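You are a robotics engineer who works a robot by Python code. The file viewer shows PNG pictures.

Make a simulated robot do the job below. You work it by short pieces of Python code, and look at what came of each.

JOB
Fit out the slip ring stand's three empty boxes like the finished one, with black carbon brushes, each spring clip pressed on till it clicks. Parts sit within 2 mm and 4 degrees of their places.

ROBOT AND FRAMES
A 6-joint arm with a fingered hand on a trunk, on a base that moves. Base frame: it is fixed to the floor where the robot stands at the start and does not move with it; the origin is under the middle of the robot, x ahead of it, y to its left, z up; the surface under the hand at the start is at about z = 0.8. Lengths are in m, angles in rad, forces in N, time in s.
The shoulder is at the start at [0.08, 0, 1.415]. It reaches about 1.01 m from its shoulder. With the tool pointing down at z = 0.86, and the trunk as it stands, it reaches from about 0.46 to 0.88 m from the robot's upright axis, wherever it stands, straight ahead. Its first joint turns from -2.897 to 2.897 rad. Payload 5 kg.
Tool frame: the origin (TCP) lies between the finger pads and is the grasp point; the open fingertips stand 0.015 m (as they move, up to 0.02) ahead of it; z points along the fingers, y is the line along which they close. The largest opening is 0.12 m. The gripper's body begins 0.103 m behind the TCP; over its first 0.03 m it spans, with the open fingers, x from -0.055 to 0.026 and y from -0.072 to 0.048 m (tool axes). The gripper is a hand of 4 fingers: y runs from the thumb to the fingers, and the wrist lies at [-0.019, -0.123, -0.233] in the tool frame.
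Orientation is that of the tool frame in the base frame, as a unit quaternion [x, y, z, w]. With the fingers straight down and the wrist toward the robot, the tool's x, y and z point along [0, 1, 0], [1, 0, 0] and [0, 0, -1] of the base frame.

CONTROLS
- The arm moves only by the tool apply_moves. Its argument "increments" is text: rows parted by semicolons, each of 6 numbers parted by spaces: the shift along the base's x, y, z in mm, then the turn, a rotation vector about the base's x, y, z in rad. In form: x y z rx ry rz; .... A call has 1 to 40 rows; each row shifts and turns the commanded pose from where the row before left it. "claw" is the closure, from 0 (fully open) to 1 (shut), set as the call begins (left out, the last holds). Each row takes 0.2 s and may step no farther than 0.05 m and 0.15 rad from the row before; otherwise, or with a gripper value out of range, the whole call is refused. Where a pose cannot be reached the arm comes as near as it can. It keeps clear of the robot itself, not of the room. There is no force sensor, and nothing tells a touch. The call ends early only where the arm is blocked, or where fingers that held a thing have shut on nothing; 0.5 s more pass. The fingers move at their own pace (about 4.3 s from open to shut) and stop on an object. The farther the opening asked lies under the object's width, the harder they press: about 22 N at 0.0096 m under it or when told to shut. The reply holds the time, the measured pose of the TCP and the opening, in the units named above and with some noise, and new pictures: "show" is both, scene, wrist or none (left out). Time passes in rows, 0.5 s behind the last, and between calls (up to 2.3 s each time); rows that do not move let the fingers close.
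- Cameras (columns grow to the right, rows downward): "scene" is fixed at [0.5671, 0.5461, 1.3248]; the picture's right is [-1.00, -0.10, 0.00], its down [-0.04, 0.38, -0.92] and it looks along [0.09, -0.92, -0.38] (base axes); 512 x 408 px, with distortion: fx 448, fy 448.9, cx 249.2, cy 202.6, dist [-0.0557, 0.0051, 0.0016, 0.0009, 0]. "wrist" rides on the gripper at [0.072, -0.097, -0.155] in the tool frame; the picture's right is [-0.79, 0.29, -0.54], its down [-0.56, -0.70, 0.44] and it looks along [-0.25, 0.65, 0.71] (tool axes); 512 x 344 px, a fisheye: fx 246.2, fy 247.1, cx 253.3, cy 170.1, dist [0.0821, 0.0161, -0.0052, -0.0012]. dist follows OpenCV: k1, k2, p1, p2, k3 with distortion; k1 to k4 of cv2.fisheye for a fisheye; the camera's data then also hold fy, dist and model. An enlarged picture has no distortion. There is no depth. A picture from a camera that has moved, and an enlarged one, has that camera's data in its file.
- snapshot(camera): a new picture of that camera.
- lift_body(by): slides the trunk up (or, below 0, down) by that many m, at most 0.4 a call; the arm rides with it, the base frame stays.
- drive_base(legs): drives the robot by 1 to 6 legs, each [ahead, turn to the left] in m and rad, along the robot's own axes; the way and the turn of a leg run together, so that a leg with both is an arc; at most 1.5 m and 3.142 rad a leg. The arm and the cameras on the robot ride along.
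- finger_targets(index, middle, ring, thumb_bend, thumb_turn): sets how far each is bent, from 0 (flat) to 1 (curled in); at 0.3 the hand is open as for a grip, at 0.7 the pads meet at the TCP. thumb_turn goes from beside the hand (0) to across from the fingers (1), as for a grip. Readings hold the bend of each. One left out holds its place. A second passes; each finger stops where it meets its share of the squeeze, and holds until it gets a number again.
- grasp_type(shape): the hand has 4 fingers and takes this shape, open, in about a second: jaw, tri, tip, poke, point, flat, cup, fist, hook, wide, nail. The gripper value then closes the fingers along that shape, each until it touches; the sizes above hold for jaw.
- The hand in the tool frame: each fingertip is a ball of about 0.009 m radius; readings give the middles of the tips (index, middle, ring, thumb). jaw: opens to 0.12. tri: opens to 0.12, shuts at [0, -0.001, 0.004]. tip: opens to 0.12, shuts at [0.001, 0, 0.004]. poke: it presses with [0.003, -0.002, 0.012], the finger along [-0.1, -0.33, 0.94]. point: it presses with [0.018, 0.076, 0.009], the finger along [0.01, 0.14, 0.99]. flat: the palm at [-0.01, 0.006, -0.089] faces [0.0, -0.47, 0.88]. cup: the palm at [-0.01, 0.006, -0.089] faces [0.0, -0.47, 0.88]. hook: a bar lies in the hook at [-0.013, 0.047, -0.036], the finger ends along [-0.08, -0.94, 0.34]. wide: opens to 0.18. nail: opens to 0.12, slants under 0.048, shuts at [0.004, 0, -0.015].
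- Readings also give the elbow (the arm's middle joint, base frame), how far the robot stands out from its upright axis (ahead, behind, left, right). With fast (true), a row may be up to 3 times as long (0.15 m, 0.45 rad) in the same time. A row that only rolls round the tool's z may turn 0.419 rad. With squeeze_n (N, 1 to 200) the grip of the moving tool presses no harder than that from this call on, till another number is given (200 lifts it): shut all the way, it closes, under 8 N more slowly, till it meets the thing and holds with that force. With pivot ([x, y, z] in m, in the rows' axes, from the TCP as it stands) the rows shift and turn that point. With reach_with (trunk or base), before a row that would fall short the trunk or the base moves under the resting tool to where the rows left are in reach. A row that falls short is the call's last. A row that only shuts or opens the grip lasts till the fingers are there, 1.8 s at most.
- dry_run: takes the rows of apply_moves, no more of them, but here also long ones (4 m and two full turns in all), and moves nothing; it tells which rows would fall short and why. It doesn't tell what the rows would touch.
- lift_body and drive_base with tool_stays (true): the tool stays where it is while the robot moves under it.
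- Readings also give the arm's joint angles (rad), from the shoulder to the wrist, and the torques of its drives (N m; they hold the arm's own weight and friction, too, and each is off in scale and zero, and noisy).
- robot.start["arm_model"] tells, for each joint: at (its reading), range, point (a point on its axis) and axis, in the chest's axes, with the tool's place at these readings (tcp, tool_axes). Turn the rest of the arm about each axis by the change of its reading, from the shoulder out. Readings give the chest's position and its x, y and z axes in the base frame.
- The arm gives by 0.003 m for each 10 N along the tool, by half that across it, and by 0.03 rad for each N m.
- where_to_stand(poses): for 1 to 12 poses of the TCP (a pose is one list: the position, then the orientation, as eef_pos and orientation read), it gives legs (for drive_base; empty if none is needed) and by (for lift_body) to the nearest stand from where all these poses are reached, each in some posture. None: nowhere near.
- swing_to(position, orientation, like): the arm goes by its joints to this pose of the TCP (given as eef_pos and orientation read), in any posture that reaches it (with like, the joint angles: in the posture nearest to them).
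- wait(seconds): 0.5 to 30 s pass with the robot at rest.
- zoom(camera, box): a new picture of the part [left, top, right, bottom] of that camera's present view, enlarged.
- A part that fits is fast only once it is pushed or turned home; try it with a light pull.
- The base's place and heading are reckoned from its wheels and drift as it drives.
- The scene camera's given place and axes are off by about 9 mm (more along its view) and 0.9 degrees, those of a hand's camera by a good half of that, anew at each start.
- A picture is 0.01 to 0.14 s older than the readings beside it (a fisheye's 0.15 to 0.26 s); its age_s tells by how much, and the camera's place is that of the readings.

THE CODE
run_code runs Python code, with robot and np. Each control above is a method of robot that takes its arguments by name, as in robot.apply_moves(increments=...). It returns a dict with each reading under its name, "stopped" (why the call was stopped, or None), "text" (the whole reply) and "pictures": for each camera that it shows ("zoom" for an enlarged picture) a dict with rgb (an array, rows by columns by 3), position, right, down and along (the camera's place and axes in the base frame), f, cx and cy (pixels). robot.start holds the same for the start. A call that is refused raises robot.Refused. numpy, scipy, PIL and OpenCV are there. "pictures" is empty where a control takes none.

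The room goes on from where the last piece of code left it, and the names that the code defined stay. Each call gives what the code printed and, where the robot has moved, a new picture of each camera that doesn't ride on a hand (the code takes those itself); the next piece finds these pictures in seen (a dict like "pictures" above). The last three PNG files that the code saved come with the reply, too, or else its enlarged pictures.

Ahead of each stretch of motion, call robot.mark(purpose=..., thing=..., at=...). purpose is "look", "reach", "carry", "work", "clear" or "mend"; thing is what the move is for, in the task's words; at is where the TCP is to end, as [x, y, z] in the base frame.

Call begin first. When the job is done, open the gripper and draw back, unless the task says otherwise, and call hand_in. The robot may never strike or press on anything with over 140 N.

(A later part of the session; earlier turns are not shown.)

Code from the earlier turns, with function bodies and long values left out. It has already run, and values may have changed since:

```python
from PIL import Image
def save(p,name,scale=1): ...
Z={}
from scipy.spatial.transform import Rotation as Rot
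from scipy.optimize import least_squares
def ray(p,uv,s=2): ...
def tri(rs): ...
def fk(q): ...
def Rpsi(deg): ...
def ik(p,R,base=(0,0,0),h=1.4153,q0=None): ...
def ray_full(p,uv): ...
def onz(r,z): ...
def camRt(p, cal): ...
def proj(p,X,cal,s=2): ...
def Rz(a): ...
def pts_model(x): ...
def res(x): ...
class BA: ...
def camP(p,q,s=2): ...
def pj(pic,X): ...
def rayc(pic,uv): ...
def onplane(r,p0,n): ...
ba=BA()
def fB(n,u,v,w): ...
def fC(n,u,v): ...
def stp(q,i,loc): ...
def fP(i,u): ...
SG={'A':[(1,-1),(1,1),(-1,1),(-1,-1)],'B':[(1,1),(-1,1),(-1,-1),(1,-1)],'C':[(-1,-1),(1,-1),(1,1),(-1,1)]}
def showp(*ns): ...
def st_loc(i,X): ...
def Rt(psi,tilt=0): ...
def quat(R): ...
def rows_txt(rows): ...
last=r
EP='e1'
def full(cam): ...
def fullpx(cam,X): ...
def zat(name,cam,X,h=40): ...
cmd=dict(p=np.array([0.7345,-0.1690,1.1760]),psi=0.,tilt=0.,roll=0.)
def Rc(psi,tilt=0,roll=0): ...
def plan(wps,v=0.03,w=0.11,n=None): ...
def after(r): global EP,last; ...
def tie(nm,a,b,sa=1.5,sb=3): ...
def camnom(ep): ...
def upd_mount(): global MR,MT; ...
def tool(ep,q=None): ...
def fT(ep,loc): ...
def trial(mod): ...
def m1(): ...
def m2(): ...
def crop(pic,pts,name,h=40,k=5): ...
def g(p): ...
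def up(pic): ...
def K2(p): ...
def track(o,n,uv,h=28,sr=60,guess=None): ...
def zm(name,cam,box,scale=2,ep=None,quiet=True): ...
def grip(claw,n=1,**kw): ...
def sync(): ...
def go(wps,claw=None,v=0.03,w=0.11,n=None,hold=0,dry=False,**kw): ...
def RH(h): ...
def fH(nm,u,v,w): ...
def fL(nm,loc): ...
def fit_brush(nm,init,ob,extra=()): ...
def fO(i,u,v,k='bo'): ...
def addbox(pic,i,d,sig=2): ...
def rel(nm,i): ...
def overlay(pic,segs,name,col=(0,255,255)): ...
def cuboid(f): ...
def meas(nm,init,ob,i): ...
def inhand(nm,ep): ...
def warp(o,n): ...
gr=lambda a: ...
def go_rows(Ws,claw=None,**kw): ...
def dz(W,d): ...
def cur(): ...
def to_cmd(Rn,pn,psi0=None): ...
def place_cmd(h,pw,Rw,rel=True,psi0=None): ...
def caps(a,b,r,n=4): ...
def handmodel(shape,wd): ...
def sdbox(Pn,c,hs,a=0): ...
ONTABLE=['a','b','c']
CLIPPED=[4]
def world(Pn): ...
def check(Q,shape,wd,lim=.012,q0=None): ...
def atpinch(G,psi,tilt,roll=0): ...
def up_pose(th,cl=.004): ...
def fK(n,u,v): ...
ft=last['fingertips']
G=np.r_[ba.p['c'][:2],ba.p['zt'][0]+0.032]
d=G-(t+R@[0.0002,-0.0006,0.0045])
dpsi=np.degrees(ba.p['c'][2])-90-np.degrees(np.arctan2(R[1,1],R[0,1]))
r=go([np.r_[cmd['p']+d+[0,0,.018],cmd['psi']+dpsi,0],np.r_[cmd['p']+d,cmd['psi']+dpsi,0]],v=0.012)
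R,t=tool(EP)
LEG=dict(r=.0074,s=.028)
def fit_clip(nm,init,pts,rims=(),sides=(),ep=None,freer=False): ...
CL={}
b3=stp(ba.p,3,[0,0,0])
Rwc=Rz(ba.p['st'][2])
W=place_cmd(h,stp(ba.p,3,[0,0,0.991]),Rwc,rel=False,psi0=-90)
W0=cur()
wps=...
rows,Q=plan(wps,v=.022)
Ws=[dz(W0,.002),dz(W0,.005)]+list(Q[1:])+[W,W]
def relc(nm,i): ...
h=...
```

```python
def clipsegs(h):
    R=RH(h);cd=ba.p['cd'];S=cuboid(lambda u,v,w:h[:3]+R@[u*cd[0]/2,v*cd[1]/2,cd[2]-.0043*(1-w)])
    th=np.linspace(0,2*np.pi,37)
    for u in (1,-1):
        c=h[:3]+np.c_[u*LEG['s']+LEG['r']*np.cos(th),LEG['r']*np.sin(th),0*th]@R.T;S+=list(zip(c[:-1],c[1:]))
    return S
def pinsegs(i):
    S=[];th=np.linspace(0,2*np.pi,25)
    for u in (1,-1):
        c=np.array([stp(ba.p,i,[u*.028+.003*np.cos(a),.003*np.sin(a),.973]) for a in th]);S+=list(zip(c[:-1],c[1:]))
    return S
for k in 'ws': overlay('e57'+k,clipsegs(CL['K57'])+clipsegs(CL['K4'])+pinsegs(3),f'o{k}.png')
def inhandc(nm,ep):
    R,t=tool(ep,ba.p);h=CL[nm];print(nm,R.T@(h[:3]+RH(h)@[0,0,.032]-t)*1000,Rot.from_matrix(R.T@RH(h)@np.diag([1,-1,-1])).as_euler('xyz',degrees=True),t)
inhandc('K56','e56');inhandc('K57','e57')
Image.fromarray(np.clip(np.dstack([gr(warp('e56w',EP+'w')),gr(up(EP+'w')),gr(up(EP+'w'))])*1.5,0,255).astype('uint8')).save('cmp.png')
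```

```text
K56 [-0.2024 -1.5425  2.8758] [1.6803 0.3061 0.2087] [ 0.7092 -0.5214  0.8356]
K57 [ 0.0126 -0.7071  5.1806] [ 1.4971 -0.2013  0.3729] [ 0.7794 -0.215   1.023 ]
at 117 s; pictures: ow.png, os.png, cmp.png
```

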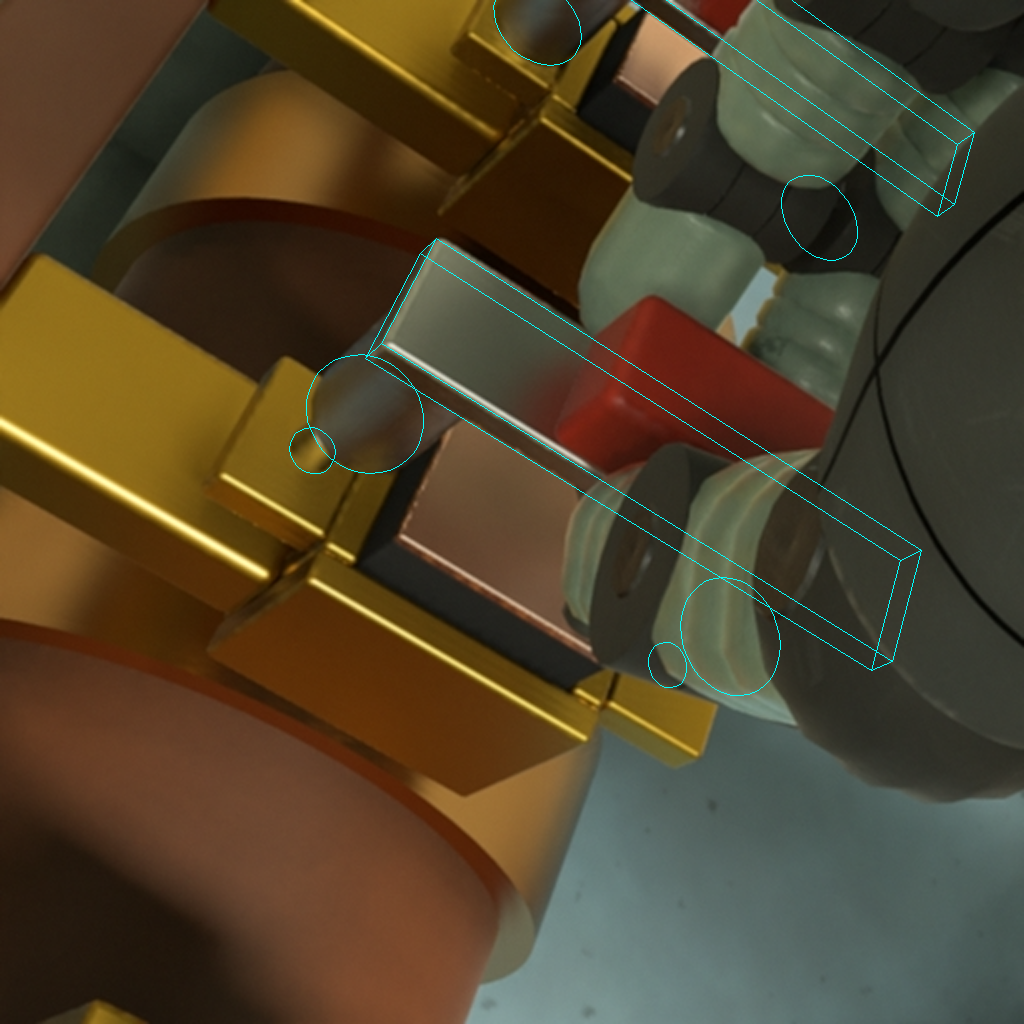

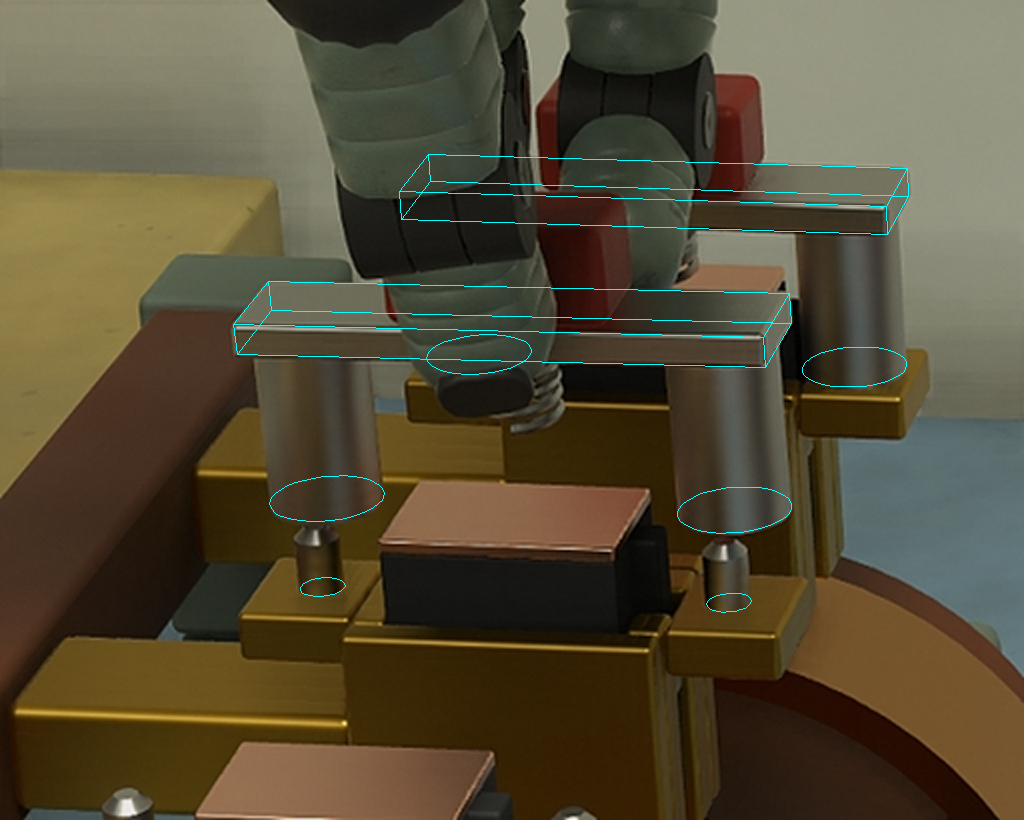

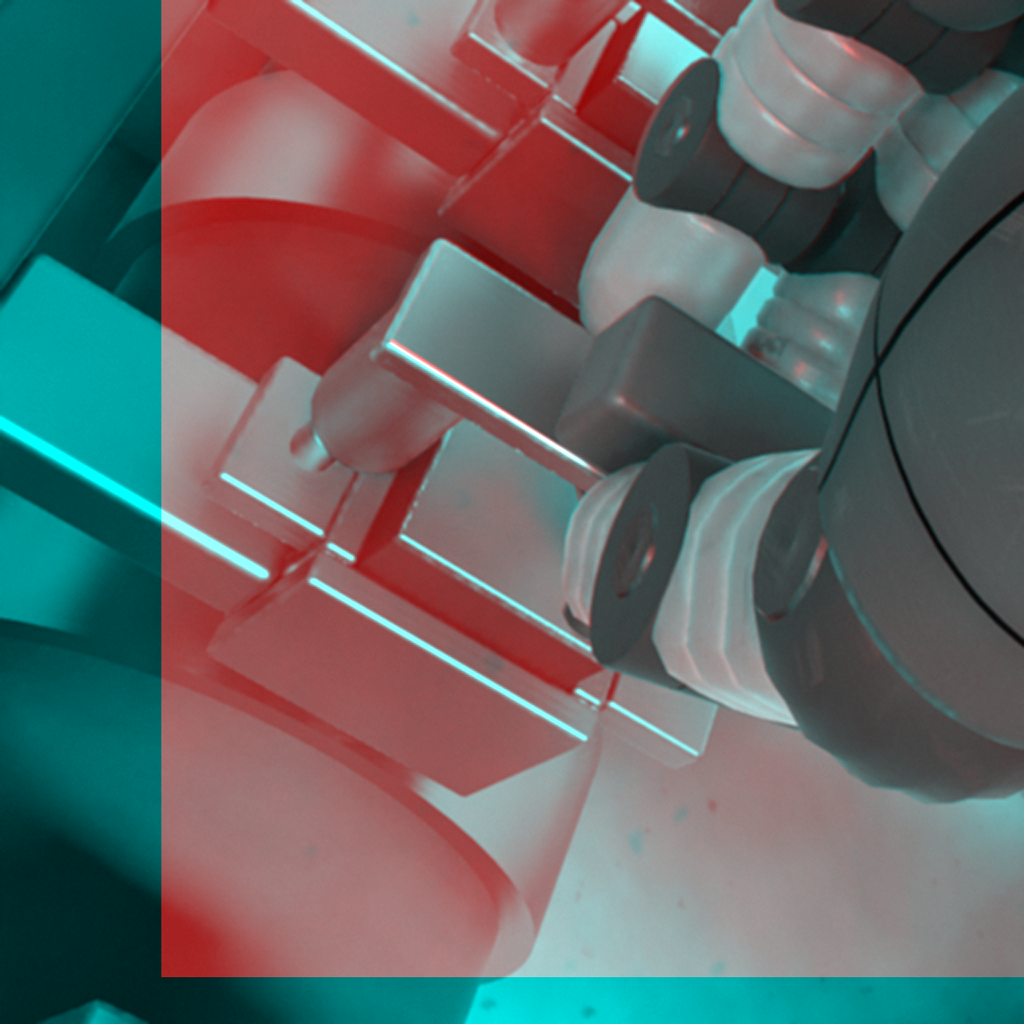

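```python
W=place_cmd(CL['K57'],stp(ba.p,3,[0,0,0.985]),Rwc);print(W,cur())
go_rows([W,dz(W,-.0015),dz(W,-.0035),dz(W,-.0055),dz(W,-.0055),dz(W,-.0055)])
zat(EP+'w','wrist',b3+[.008,0,.995],60);zat(EP+'s','scene',b3+[0,0,1.0],36)
```

```text
[  0.7815  -0.2128   1.0251 -90.968    0.269   -1.9487] [  0.7806  -0.2144   1.0259 -91.0302  -0.3122  -1.6791]
e58 t 118.9 stopped None eef [0.7811, -0.2124, 1.0161] cmd [ 0.7815 -0.2128  1.0196] dR [ 0.002  -0.0015  0.0048] w 0.0125
   tips [[0.0107, 0.0138, 0.0046], [-0.0109, 0.0144, 0.0039], [-0.0002, -0.0161, 0.0031]] bend [0.67, 0.67, 1.0, 0.65, 1.0]
    joint angles: [0.127, 0.791, 0.0, 1.159, -0.693, -1.791, 1.248] | joint torques: [-0.33, 31.03, -1.66, 6.7, -1.52, 0.54, -0.08] | joints allow a turn about the tool's z of: [0.698, -2.793] | trunk travel left (down, up): [-0.694, 0.146] | chest position: [0.0396, -0.0008, 1.4147]
at 119 s; pictures: scene, e58w.png, e58s.png
```

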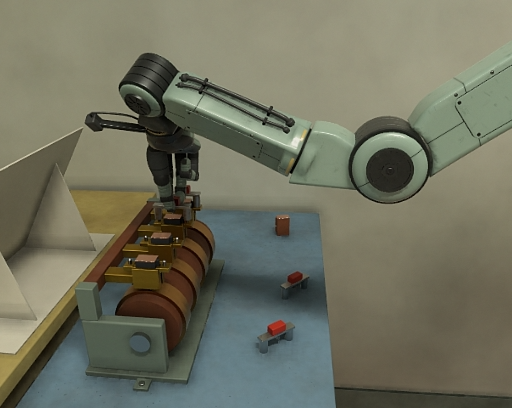

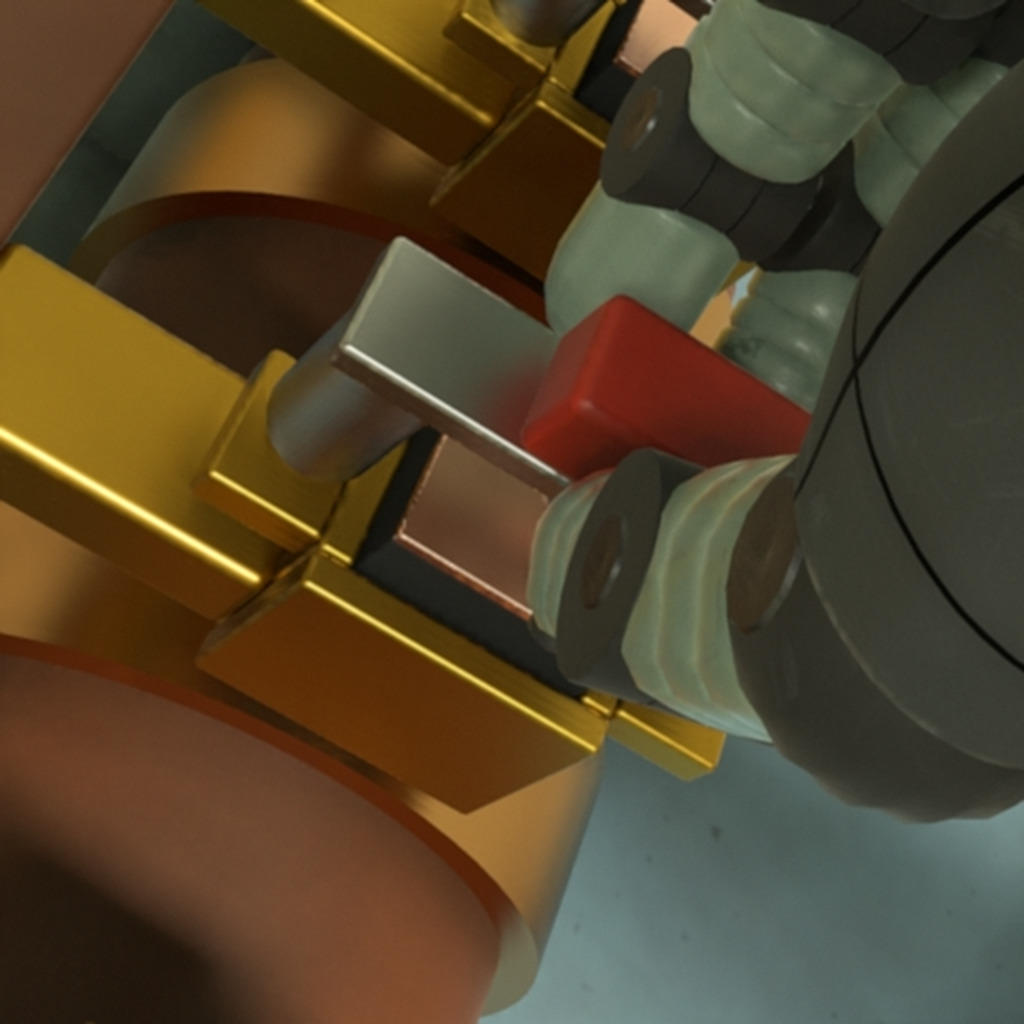

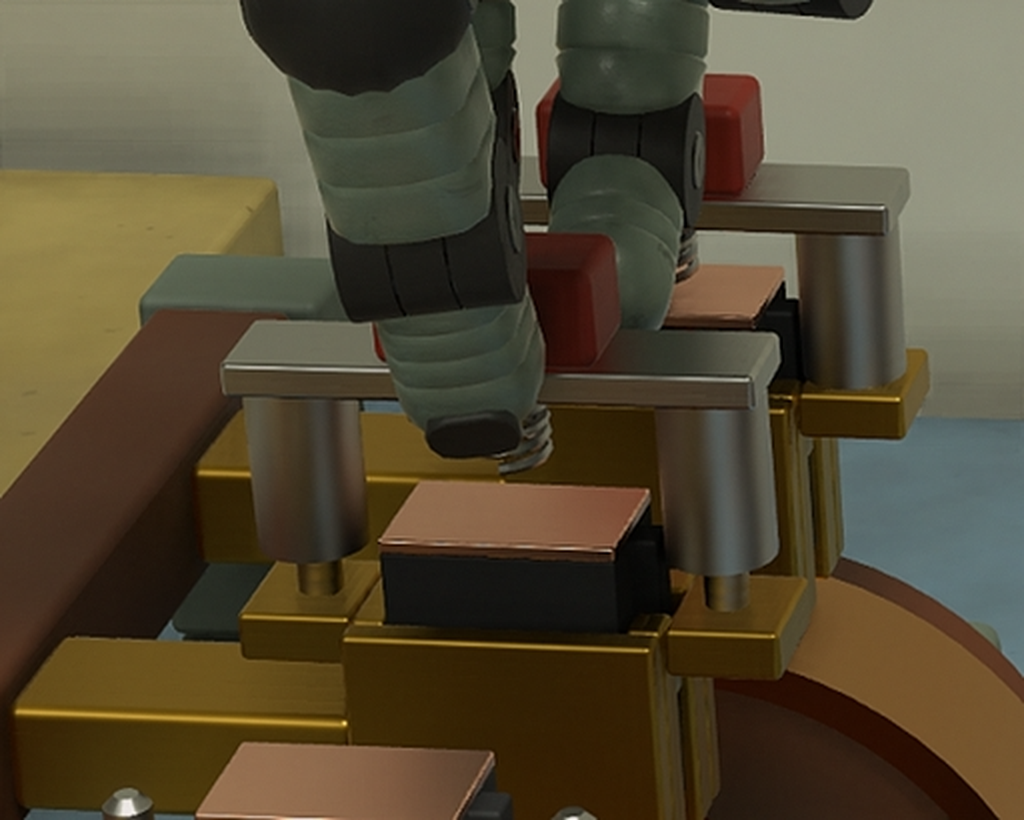

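```python
addbox('e58w',3,{('bo',1,1):(305,585),('bo',-1,1):(596,751),('bb',1,1):(195,665),('bb',-1,1):(466,815),('ear',1,1):(208,472),('ear',-1,1):(713,769)})
h=fit_clip('K58',np.r_[b3[:2],.98,0,0,-.02],[('e58w',('p',1,-1),(398,235)),('e58w',('p',1,1),(342,346)),('e58w',('k',1,-1),(620,293)),('e58w',('k',1,1),(579,403)),
 ('e58s',('p',1,-1),(255,320)),('e58s',('p',1,1),(221,365)),('e58s',('p',-1,1),(751,378)),('e58s',('p',-1,-1),(779,334)),('e58s',('k',-1,-1),(613,236)),('e58s',('k',-1,1),(588,272))],
 rims=[('e58w',1,(267,415)),('e58w',1,(288,461)),('e58w',1,(335,481)),('e58s',1,(311,563)),('e58s',-1,(722,575))],
 sides=[('e58w',1,(400,444)),('e58w',1,(312,346)),('e58s',1,(250,470)),('e58s',1,(364,470)),('e58s',-1,(659,470)),('e58s',-1,(772,470))]);relc('K58',3)
robot.mark(purpose='work',thing='spring clip',at=[float(b3[0]),float(b3[1]),1.008])
W=cur();W[:2]+=0.7*(b3[:2]-h[:2])
go_rows([dz(W,-d) for d in (.002,.004,.006,.008,.008)])
zat(EP+'w','wrist',b3+[.008,0,.99],60);zat(EP+'s','scene',b3+[0,0,1.0],36)
```

```text
K58 [ 0.7811 -0.214   0.9801] [-0.1827  0.3212 -0.8417] sd [0.116  0.2601 0.1613] [0.3585 0.1871 0.3387] r 0.0076 rms 0.710590713409742 max 1.5148461192220897 23
K58 rel box 3 [  0.7718  -1.076  980.1024] [-0.1827  0.3212  0.3973] legs [array([ 28.77,  -0.88, 979.95]), array([-27.23,  -1.27, 980.26])]
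e59 t 120.0 stopped None eef [0.7799, -0.2127, 1.0095] cmd [ 0.781  -0.212   1.0116] dR [ 0.     -0.0035  0.0049] w 0.0126
   tips [[0.0107, 0.0138, 0.0046], [-0.0109, 0.0144, 0.0039], [0.0007, -0.0171, 0.0032]] bend [0.67, 0.67, 1.0, 0.65, 1.0]
    joint angles: [0.126, 0.785, 0.0, 1.148, -0.691, -1.778, 1.258] | joint torques: [-0.45, 28.84, -1.85, 5.54, -1.05, 0.46, -0.12] | joints allow a turn about the tool's z of: [0.524, -2.967] | trunk travel left (down, up): [-0.694, 0.146] | chest position: [0.0388, -0.0006, 1.4148]
at 120 s; pictures: scene, e59w.png, e59s.png
```

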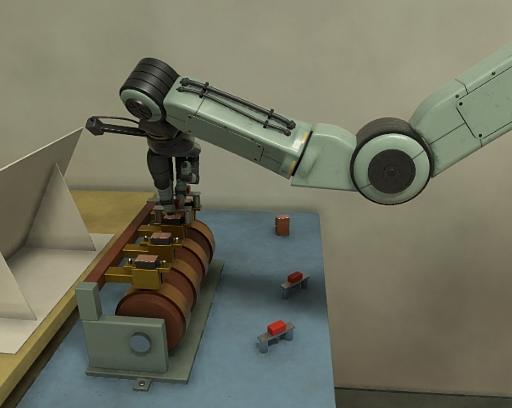

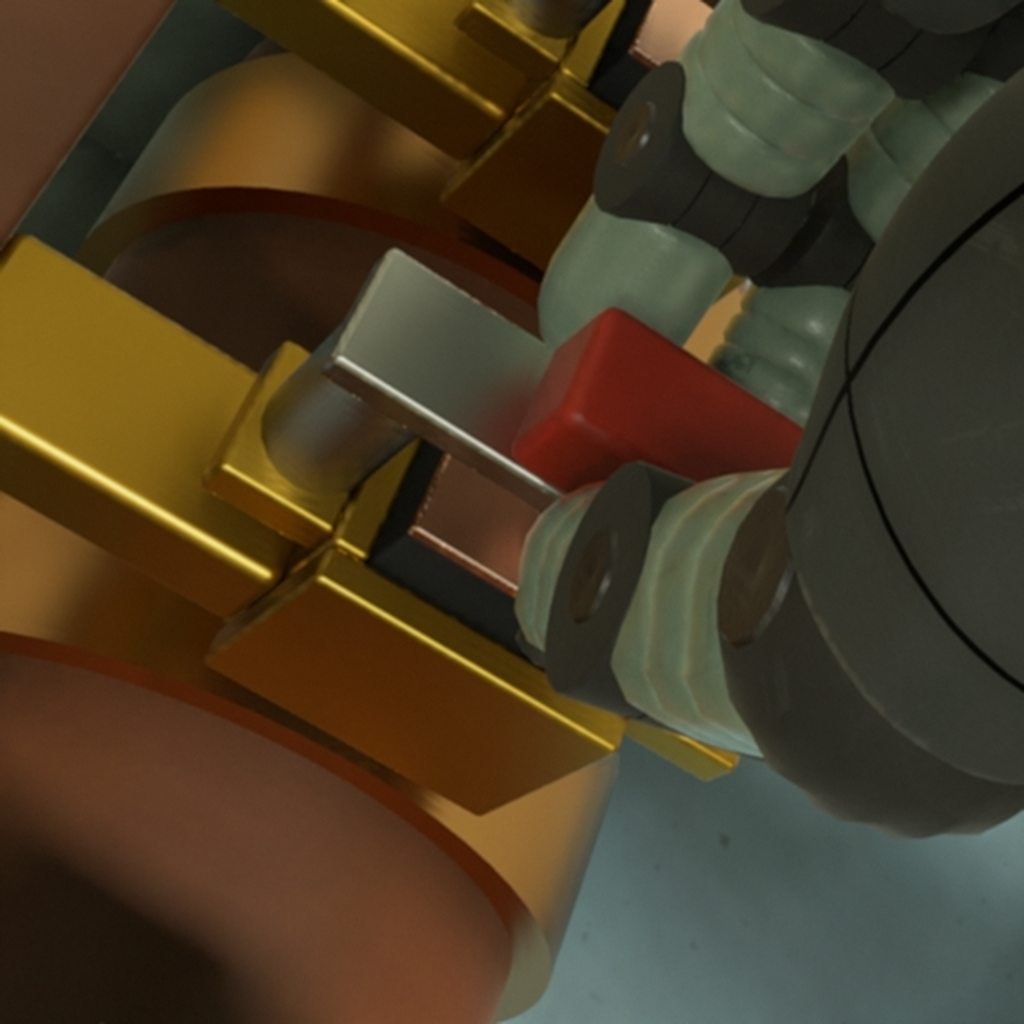

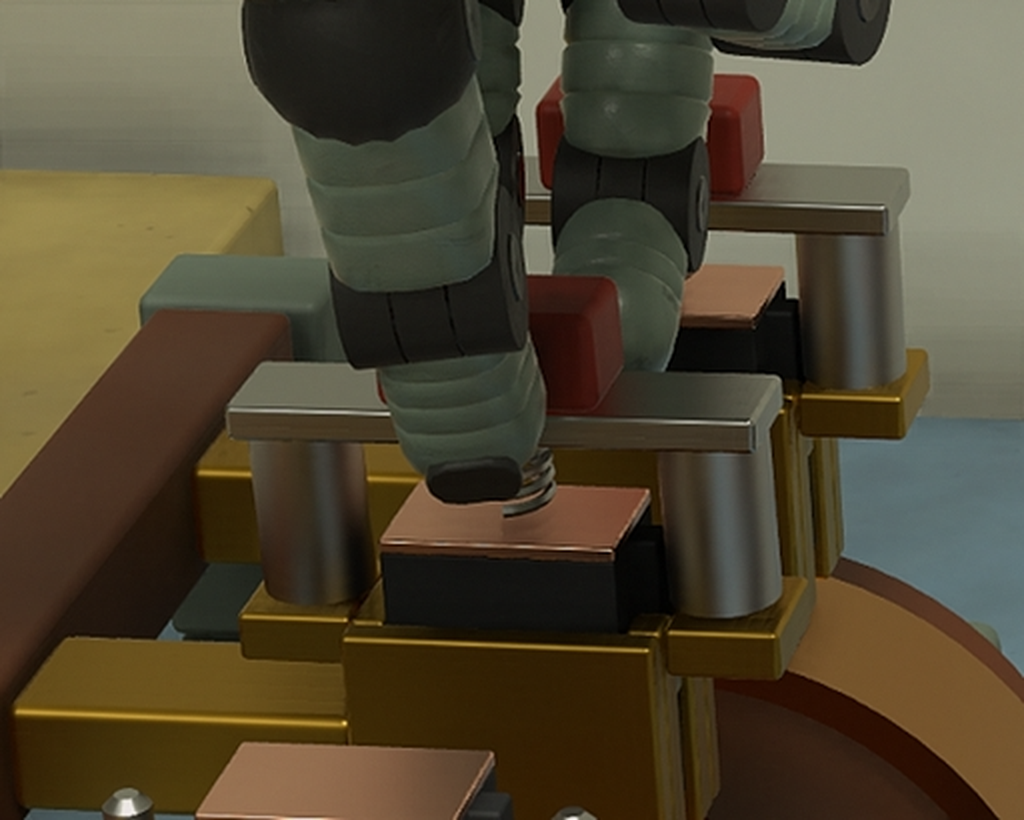

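```python
addbox('e59w',3,{('bo',1,1):(319,579),('bo',-1,1):(613,750),('bb',1,1):(203,662),('bb',-1,1):(479,816),('ear',1,1):(220,464),('ear',-1,1):(735,767)})
h=fit_clip('K59',np.r_[b3[:2],.974,0,0,-.02],[('e59w',('p',1,-1),(392,246)),('e59w',('p',1,1),(336,358)),('e59w',('k',1,-1),(612,306)),('e59w',('k',1,1),(571,416)),
 ('e59s',('p',1,-1),(262,361)),('e59s',('p',1,1),(227,407)),('e59s',('p',-1,1),(754,421)),('e59s',('p',-1,-1),(782,376)),('e59s',('k',-1,-1),(616,280)),('e59s',('k',-1,1),(591,316))],
 rims=[('e59w',1,(261,428)),('e59w',1,(282,474)),('e59w',1,(329,494)),('e59s',1,(319,604)),('e59s',-1,(727,617))],
 sides=[('e59w',1,(394,457)),('e59w',1,(306,359)),('e59s',1,(257,510)),('e59s',1,(370,510)),('e59s',-1,(776,510))]);relc('K59',3)
W=cur()
go_rows([dz(W,-d) for d in (.001,.0025,.004,.0055,.0055)],claw=1.0,squeeze_n=20)
zat(EP+'w','wrist',b3+[.008,0,.99],60);zat(EP+'s','scene',b3+[0,0,1.0],36)
for uv in [(240,412),(740,426),(319,600),(727,612)]: print(track('e59s',EP+'s',uv,h=14,sr=20)[0]-uv)
```

```text
K59 [ 0.7806 -0.2133  0.9744] [-0.4203  0.4815 -1.4417] sd [0.1162 0.2626 0.1645] [0.3598 0.1871 0.3371] r 0.0076 rms 0.7337363638532245 max 1.6154535416000826 23
K59 rel box 3 [  0.2893  -0.417  974.3556] [-0.4203  0.4815 -0.2027] legs [array([ 28.29,  -0.52, 974.12]), array([-27.71,  -0.32, 974.59])]
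e60 t 121.1 stopped None eef [0.7817, -0.213, 1.0087] cmd [ 0.781  -0.212   1.0061] dR [ 0.002  -0.0076  0.0009] w 0.0125
   tips [[0.0113, 0.0134, 0.0035], [-0.0106, 0.0133, 0.0045], [0.0005, -0.0165, 0.0021]] bend [0.67, 0.68, 1.0, 0.65, 1.0]
    joint angles: [0.126, 0.782, 0.0, 1.148, -0.691, -1.773, 1.264] | joint torques: [-0.83, 23.31, -2.18, 3.21, -0.09, 0.02, -0.35] | joints allow a turn about the tool's z of: [0.524, -2.793] | trunk travel left (down, up): [-0.694, 0.146] | chest position: [0.0393, -0.0008, 1.415]
[4.4462 1.8821]
[4.65   9.0159]
[1.0499 0.6896]
[ 1.3979 20.    ]
at 121 s; pictures: scene, e60w.png, e60s.png
```

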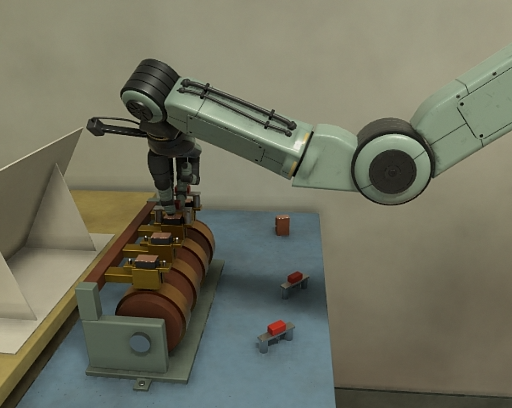

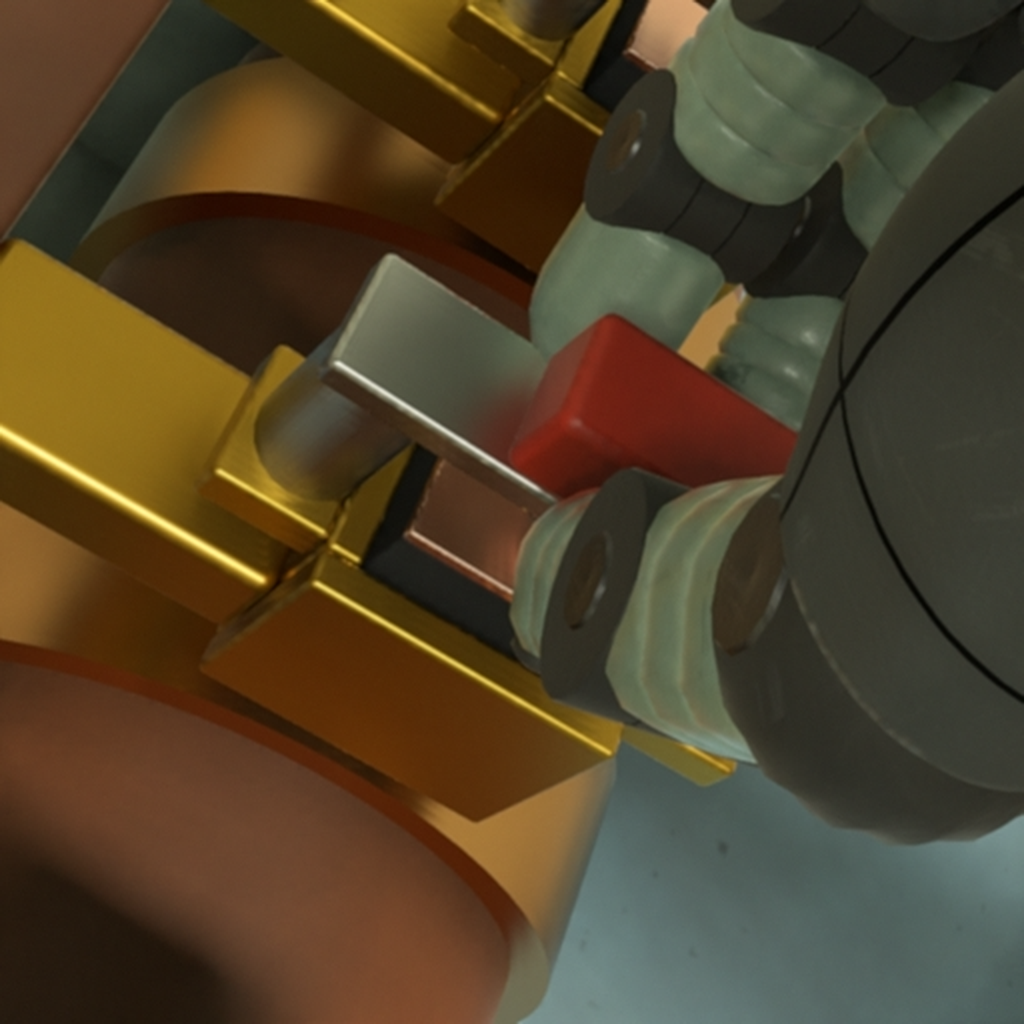

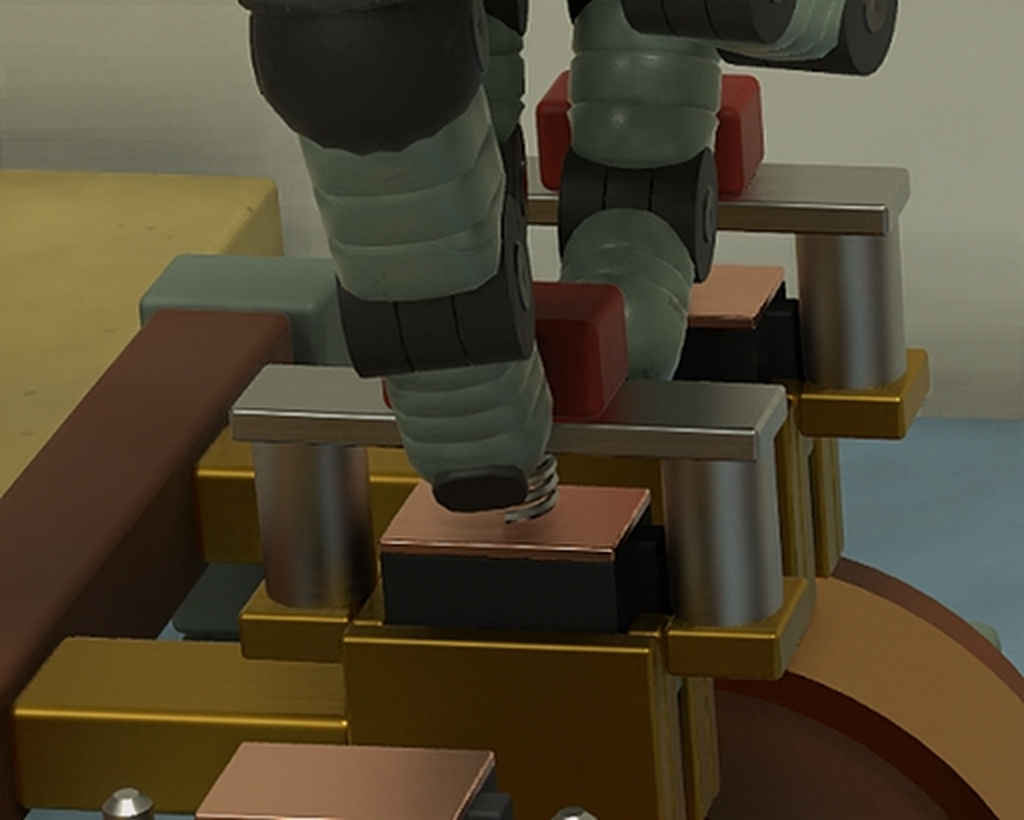

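```python
W=cur()
go_rows([dz(W,-d) for d in (.002,.004,.004)])
zat(EP+'w','wrist',b3+[.008,0,.99],60);zat(EP+'s','scene',b3+[0,0,1.0],36)
for uv in [(236,412),(748,426)]: print(track('e59s',EP+'s',uv,h=14,sr=20)[0]-uv)
```

```text
e61 t 121.8 stopped None eef [0.7816, -0.213, 1.0083] cmd [ 0.781  -0.212   1.0021] dR [-0.     -0.0096  0.001 ] w 0.0125
   tips [[0.0113, 0.0134, 0.0035], [-0.0106, 0.0133, 0.0045], [0.0005, -0.0165, 0.0021]] bend [0.67, 0.68, 1.0, 0.65, 1.0]
    joint angles: [0.126, 0.782, 0.0, 1.147, -0.691, -1.77, 1.267] | joint torques: [-0.58, 19.1, -1.71, 1.33, 0.66, -0.2, -0.3] | joints allow a turn about the tool's z of: [0.524, -2.793] | trunk travel left (down, up): [-0.694, 0.146] | chest position: [0.0387, 0.0008, 1.4142]
[4.118  1.8917]
[4.5414 9.106 ]
at 122 s; pictures: scene, e61w.png, e61s.png
```

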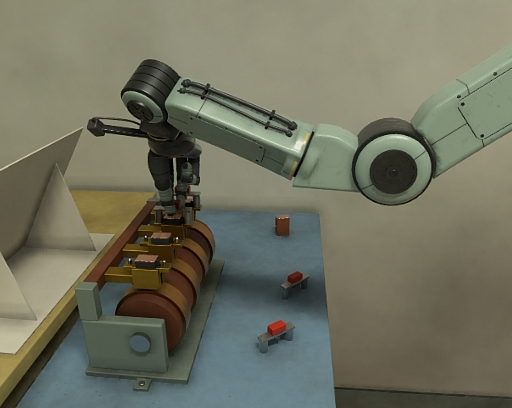

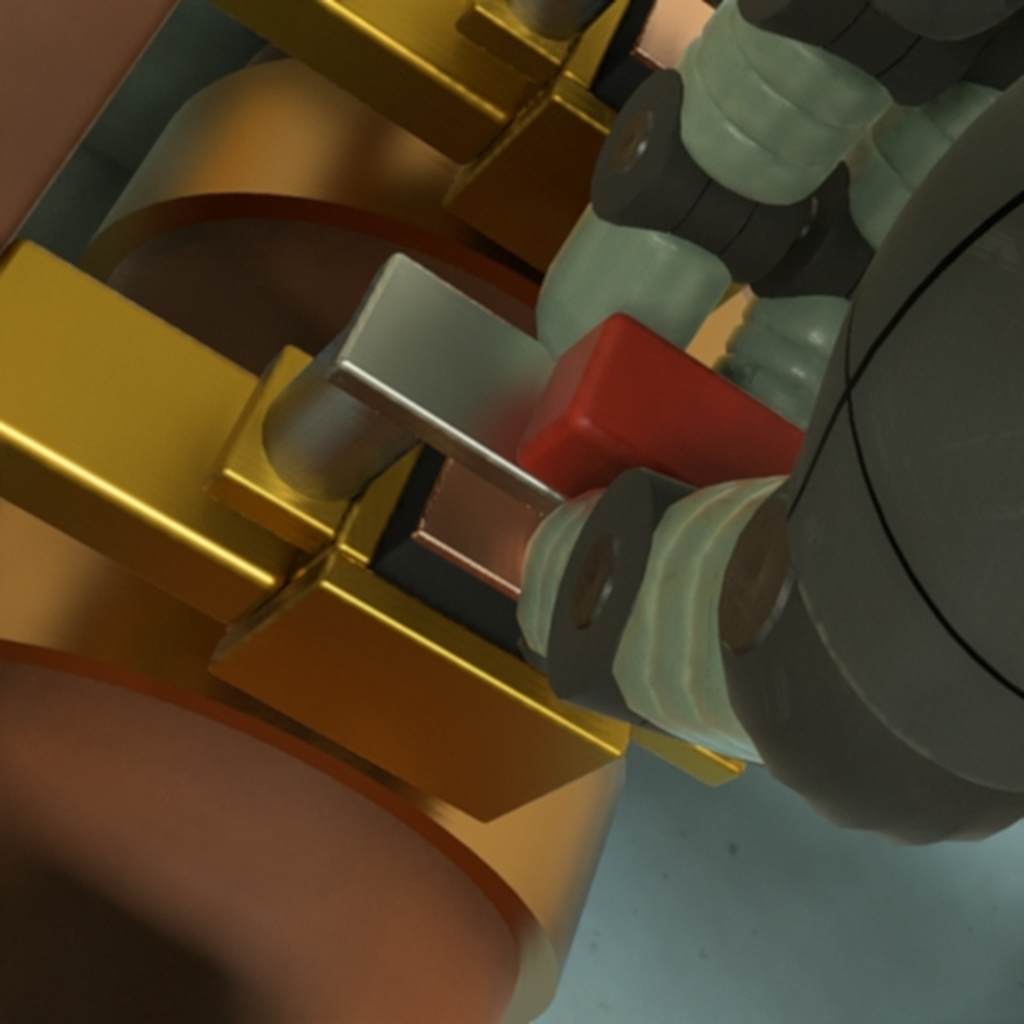

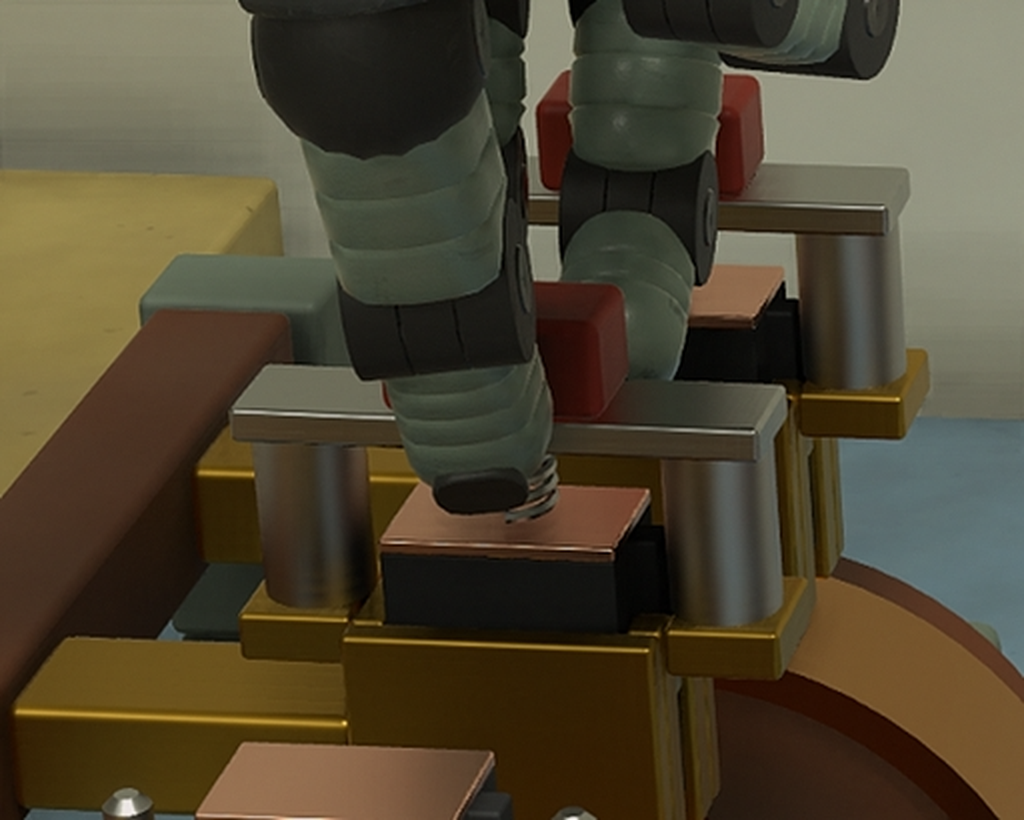

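```python
W=cur()
go_rows([dz(W,d) for d in (.005,.009,.0115,.0135,.0135)])
zat(EP+'s','scene',b3+[0,0,1.0],36)
for uv in [(236,412),(748,426)]: print(track('e59s',EP+'s',uv,h=14,sr=30)[0]-uv)
```

```text
e62 t 122.9 stopped None eef [0.7812, -0.2134, 1.0097] cmd [ 0.781  -0.212   1.0156] dR [ 0.0041  0.0024 -0.0012] w 0.0122
   tips [[0.0115, 0.0146, 0.0038], [-0.0106, 0.0133, 0.0045], [0.0008, -0.0156, 0.0031]] bend [0.67, 0.67, 1.0, 0.65, 1.0]
    joint angles: [0.126, 0.785, 0.0, 1.15, -0.691, -1.784, 1.257] | joint torques: [-1.98, 33.46, -1.85, 7.66, -1.56, 1.08, -0.06] | joints allow a turn about the tool's z of: [0.524, -2.793] | trunk travel left (down, up): [-0.694, 0.146] | chest position: [0.0407, -0.0013, 1.4144]
[4.0811 1.9228]
[4.5474 9.0256]
at 123 s; pictures: scene, e62s.png
```

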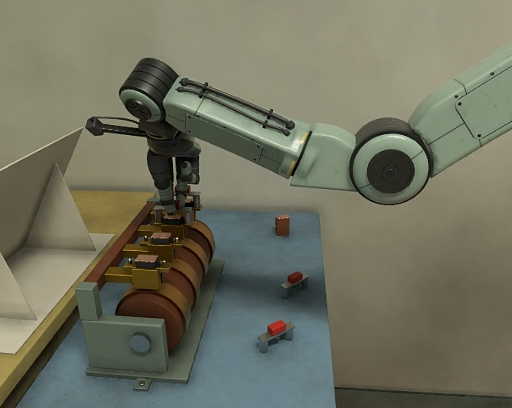

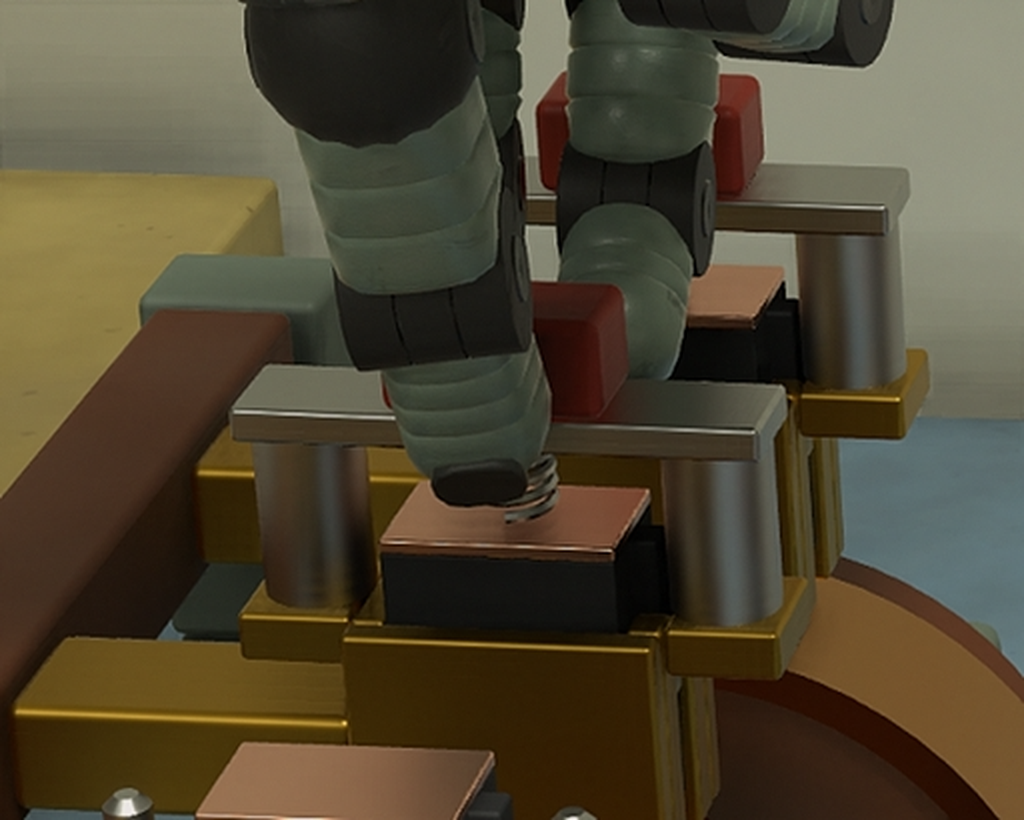

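```python
ONTABLE.remove('c');CLIPPED.append(3)
robot.mark(purpose='clear',thing='spring clip',at=[0.775,-0.212,1.04])
grip(0.75,n=1)
cp=np.r_[ba.p['b'][:2],0.837];psi=np.degrees(ba.p['b'][2])-90
robot.mark(purpose='reach',thing='spring clip',at=[float(v) for v in cp])
wps=[[0.775,-0.212,1.04,-91,0,-1.5],[0.69,-0.22,1.03,-76,0,0],[cp[0]+.012,cp[1]+.003,0.915,psi-2,0,0],[cp[0],cp[1],0.874,psi,0,0]]
check(plan(wps,v=.026)[1][::2],'tri',.03)
r=go(wps,v=0.026,hold=2)
if r: zat(EP+'w','wrist',cp,62);zat(EP+'s','scene',stp(ba.p,3,[0,-.02,.995]),38);zat(EP+'s2','scene',cp+[0,0,.01],36);print(pj(EP+'w',[fC('b',u,v)(ba.p) for u,v in SG['A']]))
```

```text
e63 t 124.4 stopped None eef [0.7794, -0.212, 1.0131] cmd [ 0.781  -0.212   1.0156] dR [ 0.     -0.0016  0.0008] w 0.0305
   tips [[0.0108, 0.0247, 0.0034], [-0.0115, 0.0244, 0.0056], [0.0001, -0.0259, 0.0039]] bend [0.6, 0.6, 0.96, 0.6, 1.0]
    joint angles: [0.126, 0.785, 0.0, 1.155, -0.691, -1.784, 1.253] | joint torques: [-0.32, 29.89, -1.84, 6.74, -1.37, 0.56, -0.18] | joints allow a turn about the tool's z of: [0.524, -2.793] | trunk travel left (down, up): [-0.694, 0.146] | chest position: [0.041, 0.0002, 1.4163]
[  0.781  -0.212   1.016 -90.968   0.269  -1.949] [ 0.13  0.79  1.16 -0.69 -1.79  1.25]  itip-clip3:7 ttip-clip3:9 mtip-clip3:7
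[  0.775  -0.212   1.04  -90.999   0.     -1.492] [ 0.13  0.8   1.22 -0.7  -1.85  1.2 ]  
[  0.728  -0.216   1.036 -83.423   0.     -0.384] [ 0.16  0.65  1.51 -0.66 -1.87  1.  ]  
[  0.676  -0.222   1.026 -73.05    0.      0.   ] [ 0.22  0.49  1.77 -0.58 -1.85  0.78]  
[  0.631  -0.231   1.001 -63.039   0.      0.   ] [ 0.29  0.34  1.94 -0.46 -1.77  0.6 ]  
[  0.59   -0.241   0.964 -53.552   0.      0.   ] [ 0.38  0.19  2.03 -0.32 -1.64  0.43]  
[  0.561  -0.248   0.922 -47.024   0.      0.   ] [ 0.46  0.08  2.03 -0.21 -1.5   0.3 ]  
[  0.547  -0.251   0.883 -44.659   0.      0.   ] [ 0.5   0.02  1.98 -0.17 -1.38  0.26]  
e64 t 128.2 stopped None eef [0.544, -0.2523, 0.872] cmd [ 0.5455 -0.2519  0.874 ] dR [0.     0.     0.0037] w 0.0305
   tips [[0.0108, 0.0247, 0.0034], [-0.0115, 0.0244, 0.0056], [0.0001, -0.0259, 0.0039]] bend [0.6, 0.6, 0.95, 0.6, 1.0]
    joint angles: [0.508, 0.005, 0.0, 1.965, -0.162, -1.344, 0.25] | joint torques: [-0.89, 12.42, -2.16, 7.94, -0.4, 1.32, -0.09] | joints allow a turn about the tool's z of: [1.396, -1.92] | trunk travel left (down, up): [-0.694, 0.146] | chest position: [0.0409, 0.0002, 1.4163]
[[294.903  302.7692]
 [239.9163 402.2728]
 [705.8398 677.0755]
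 [738.5088 573.822 ]]
at 128 s; pictures: scene, e64w.png, e64s.png, e64s2.png
```

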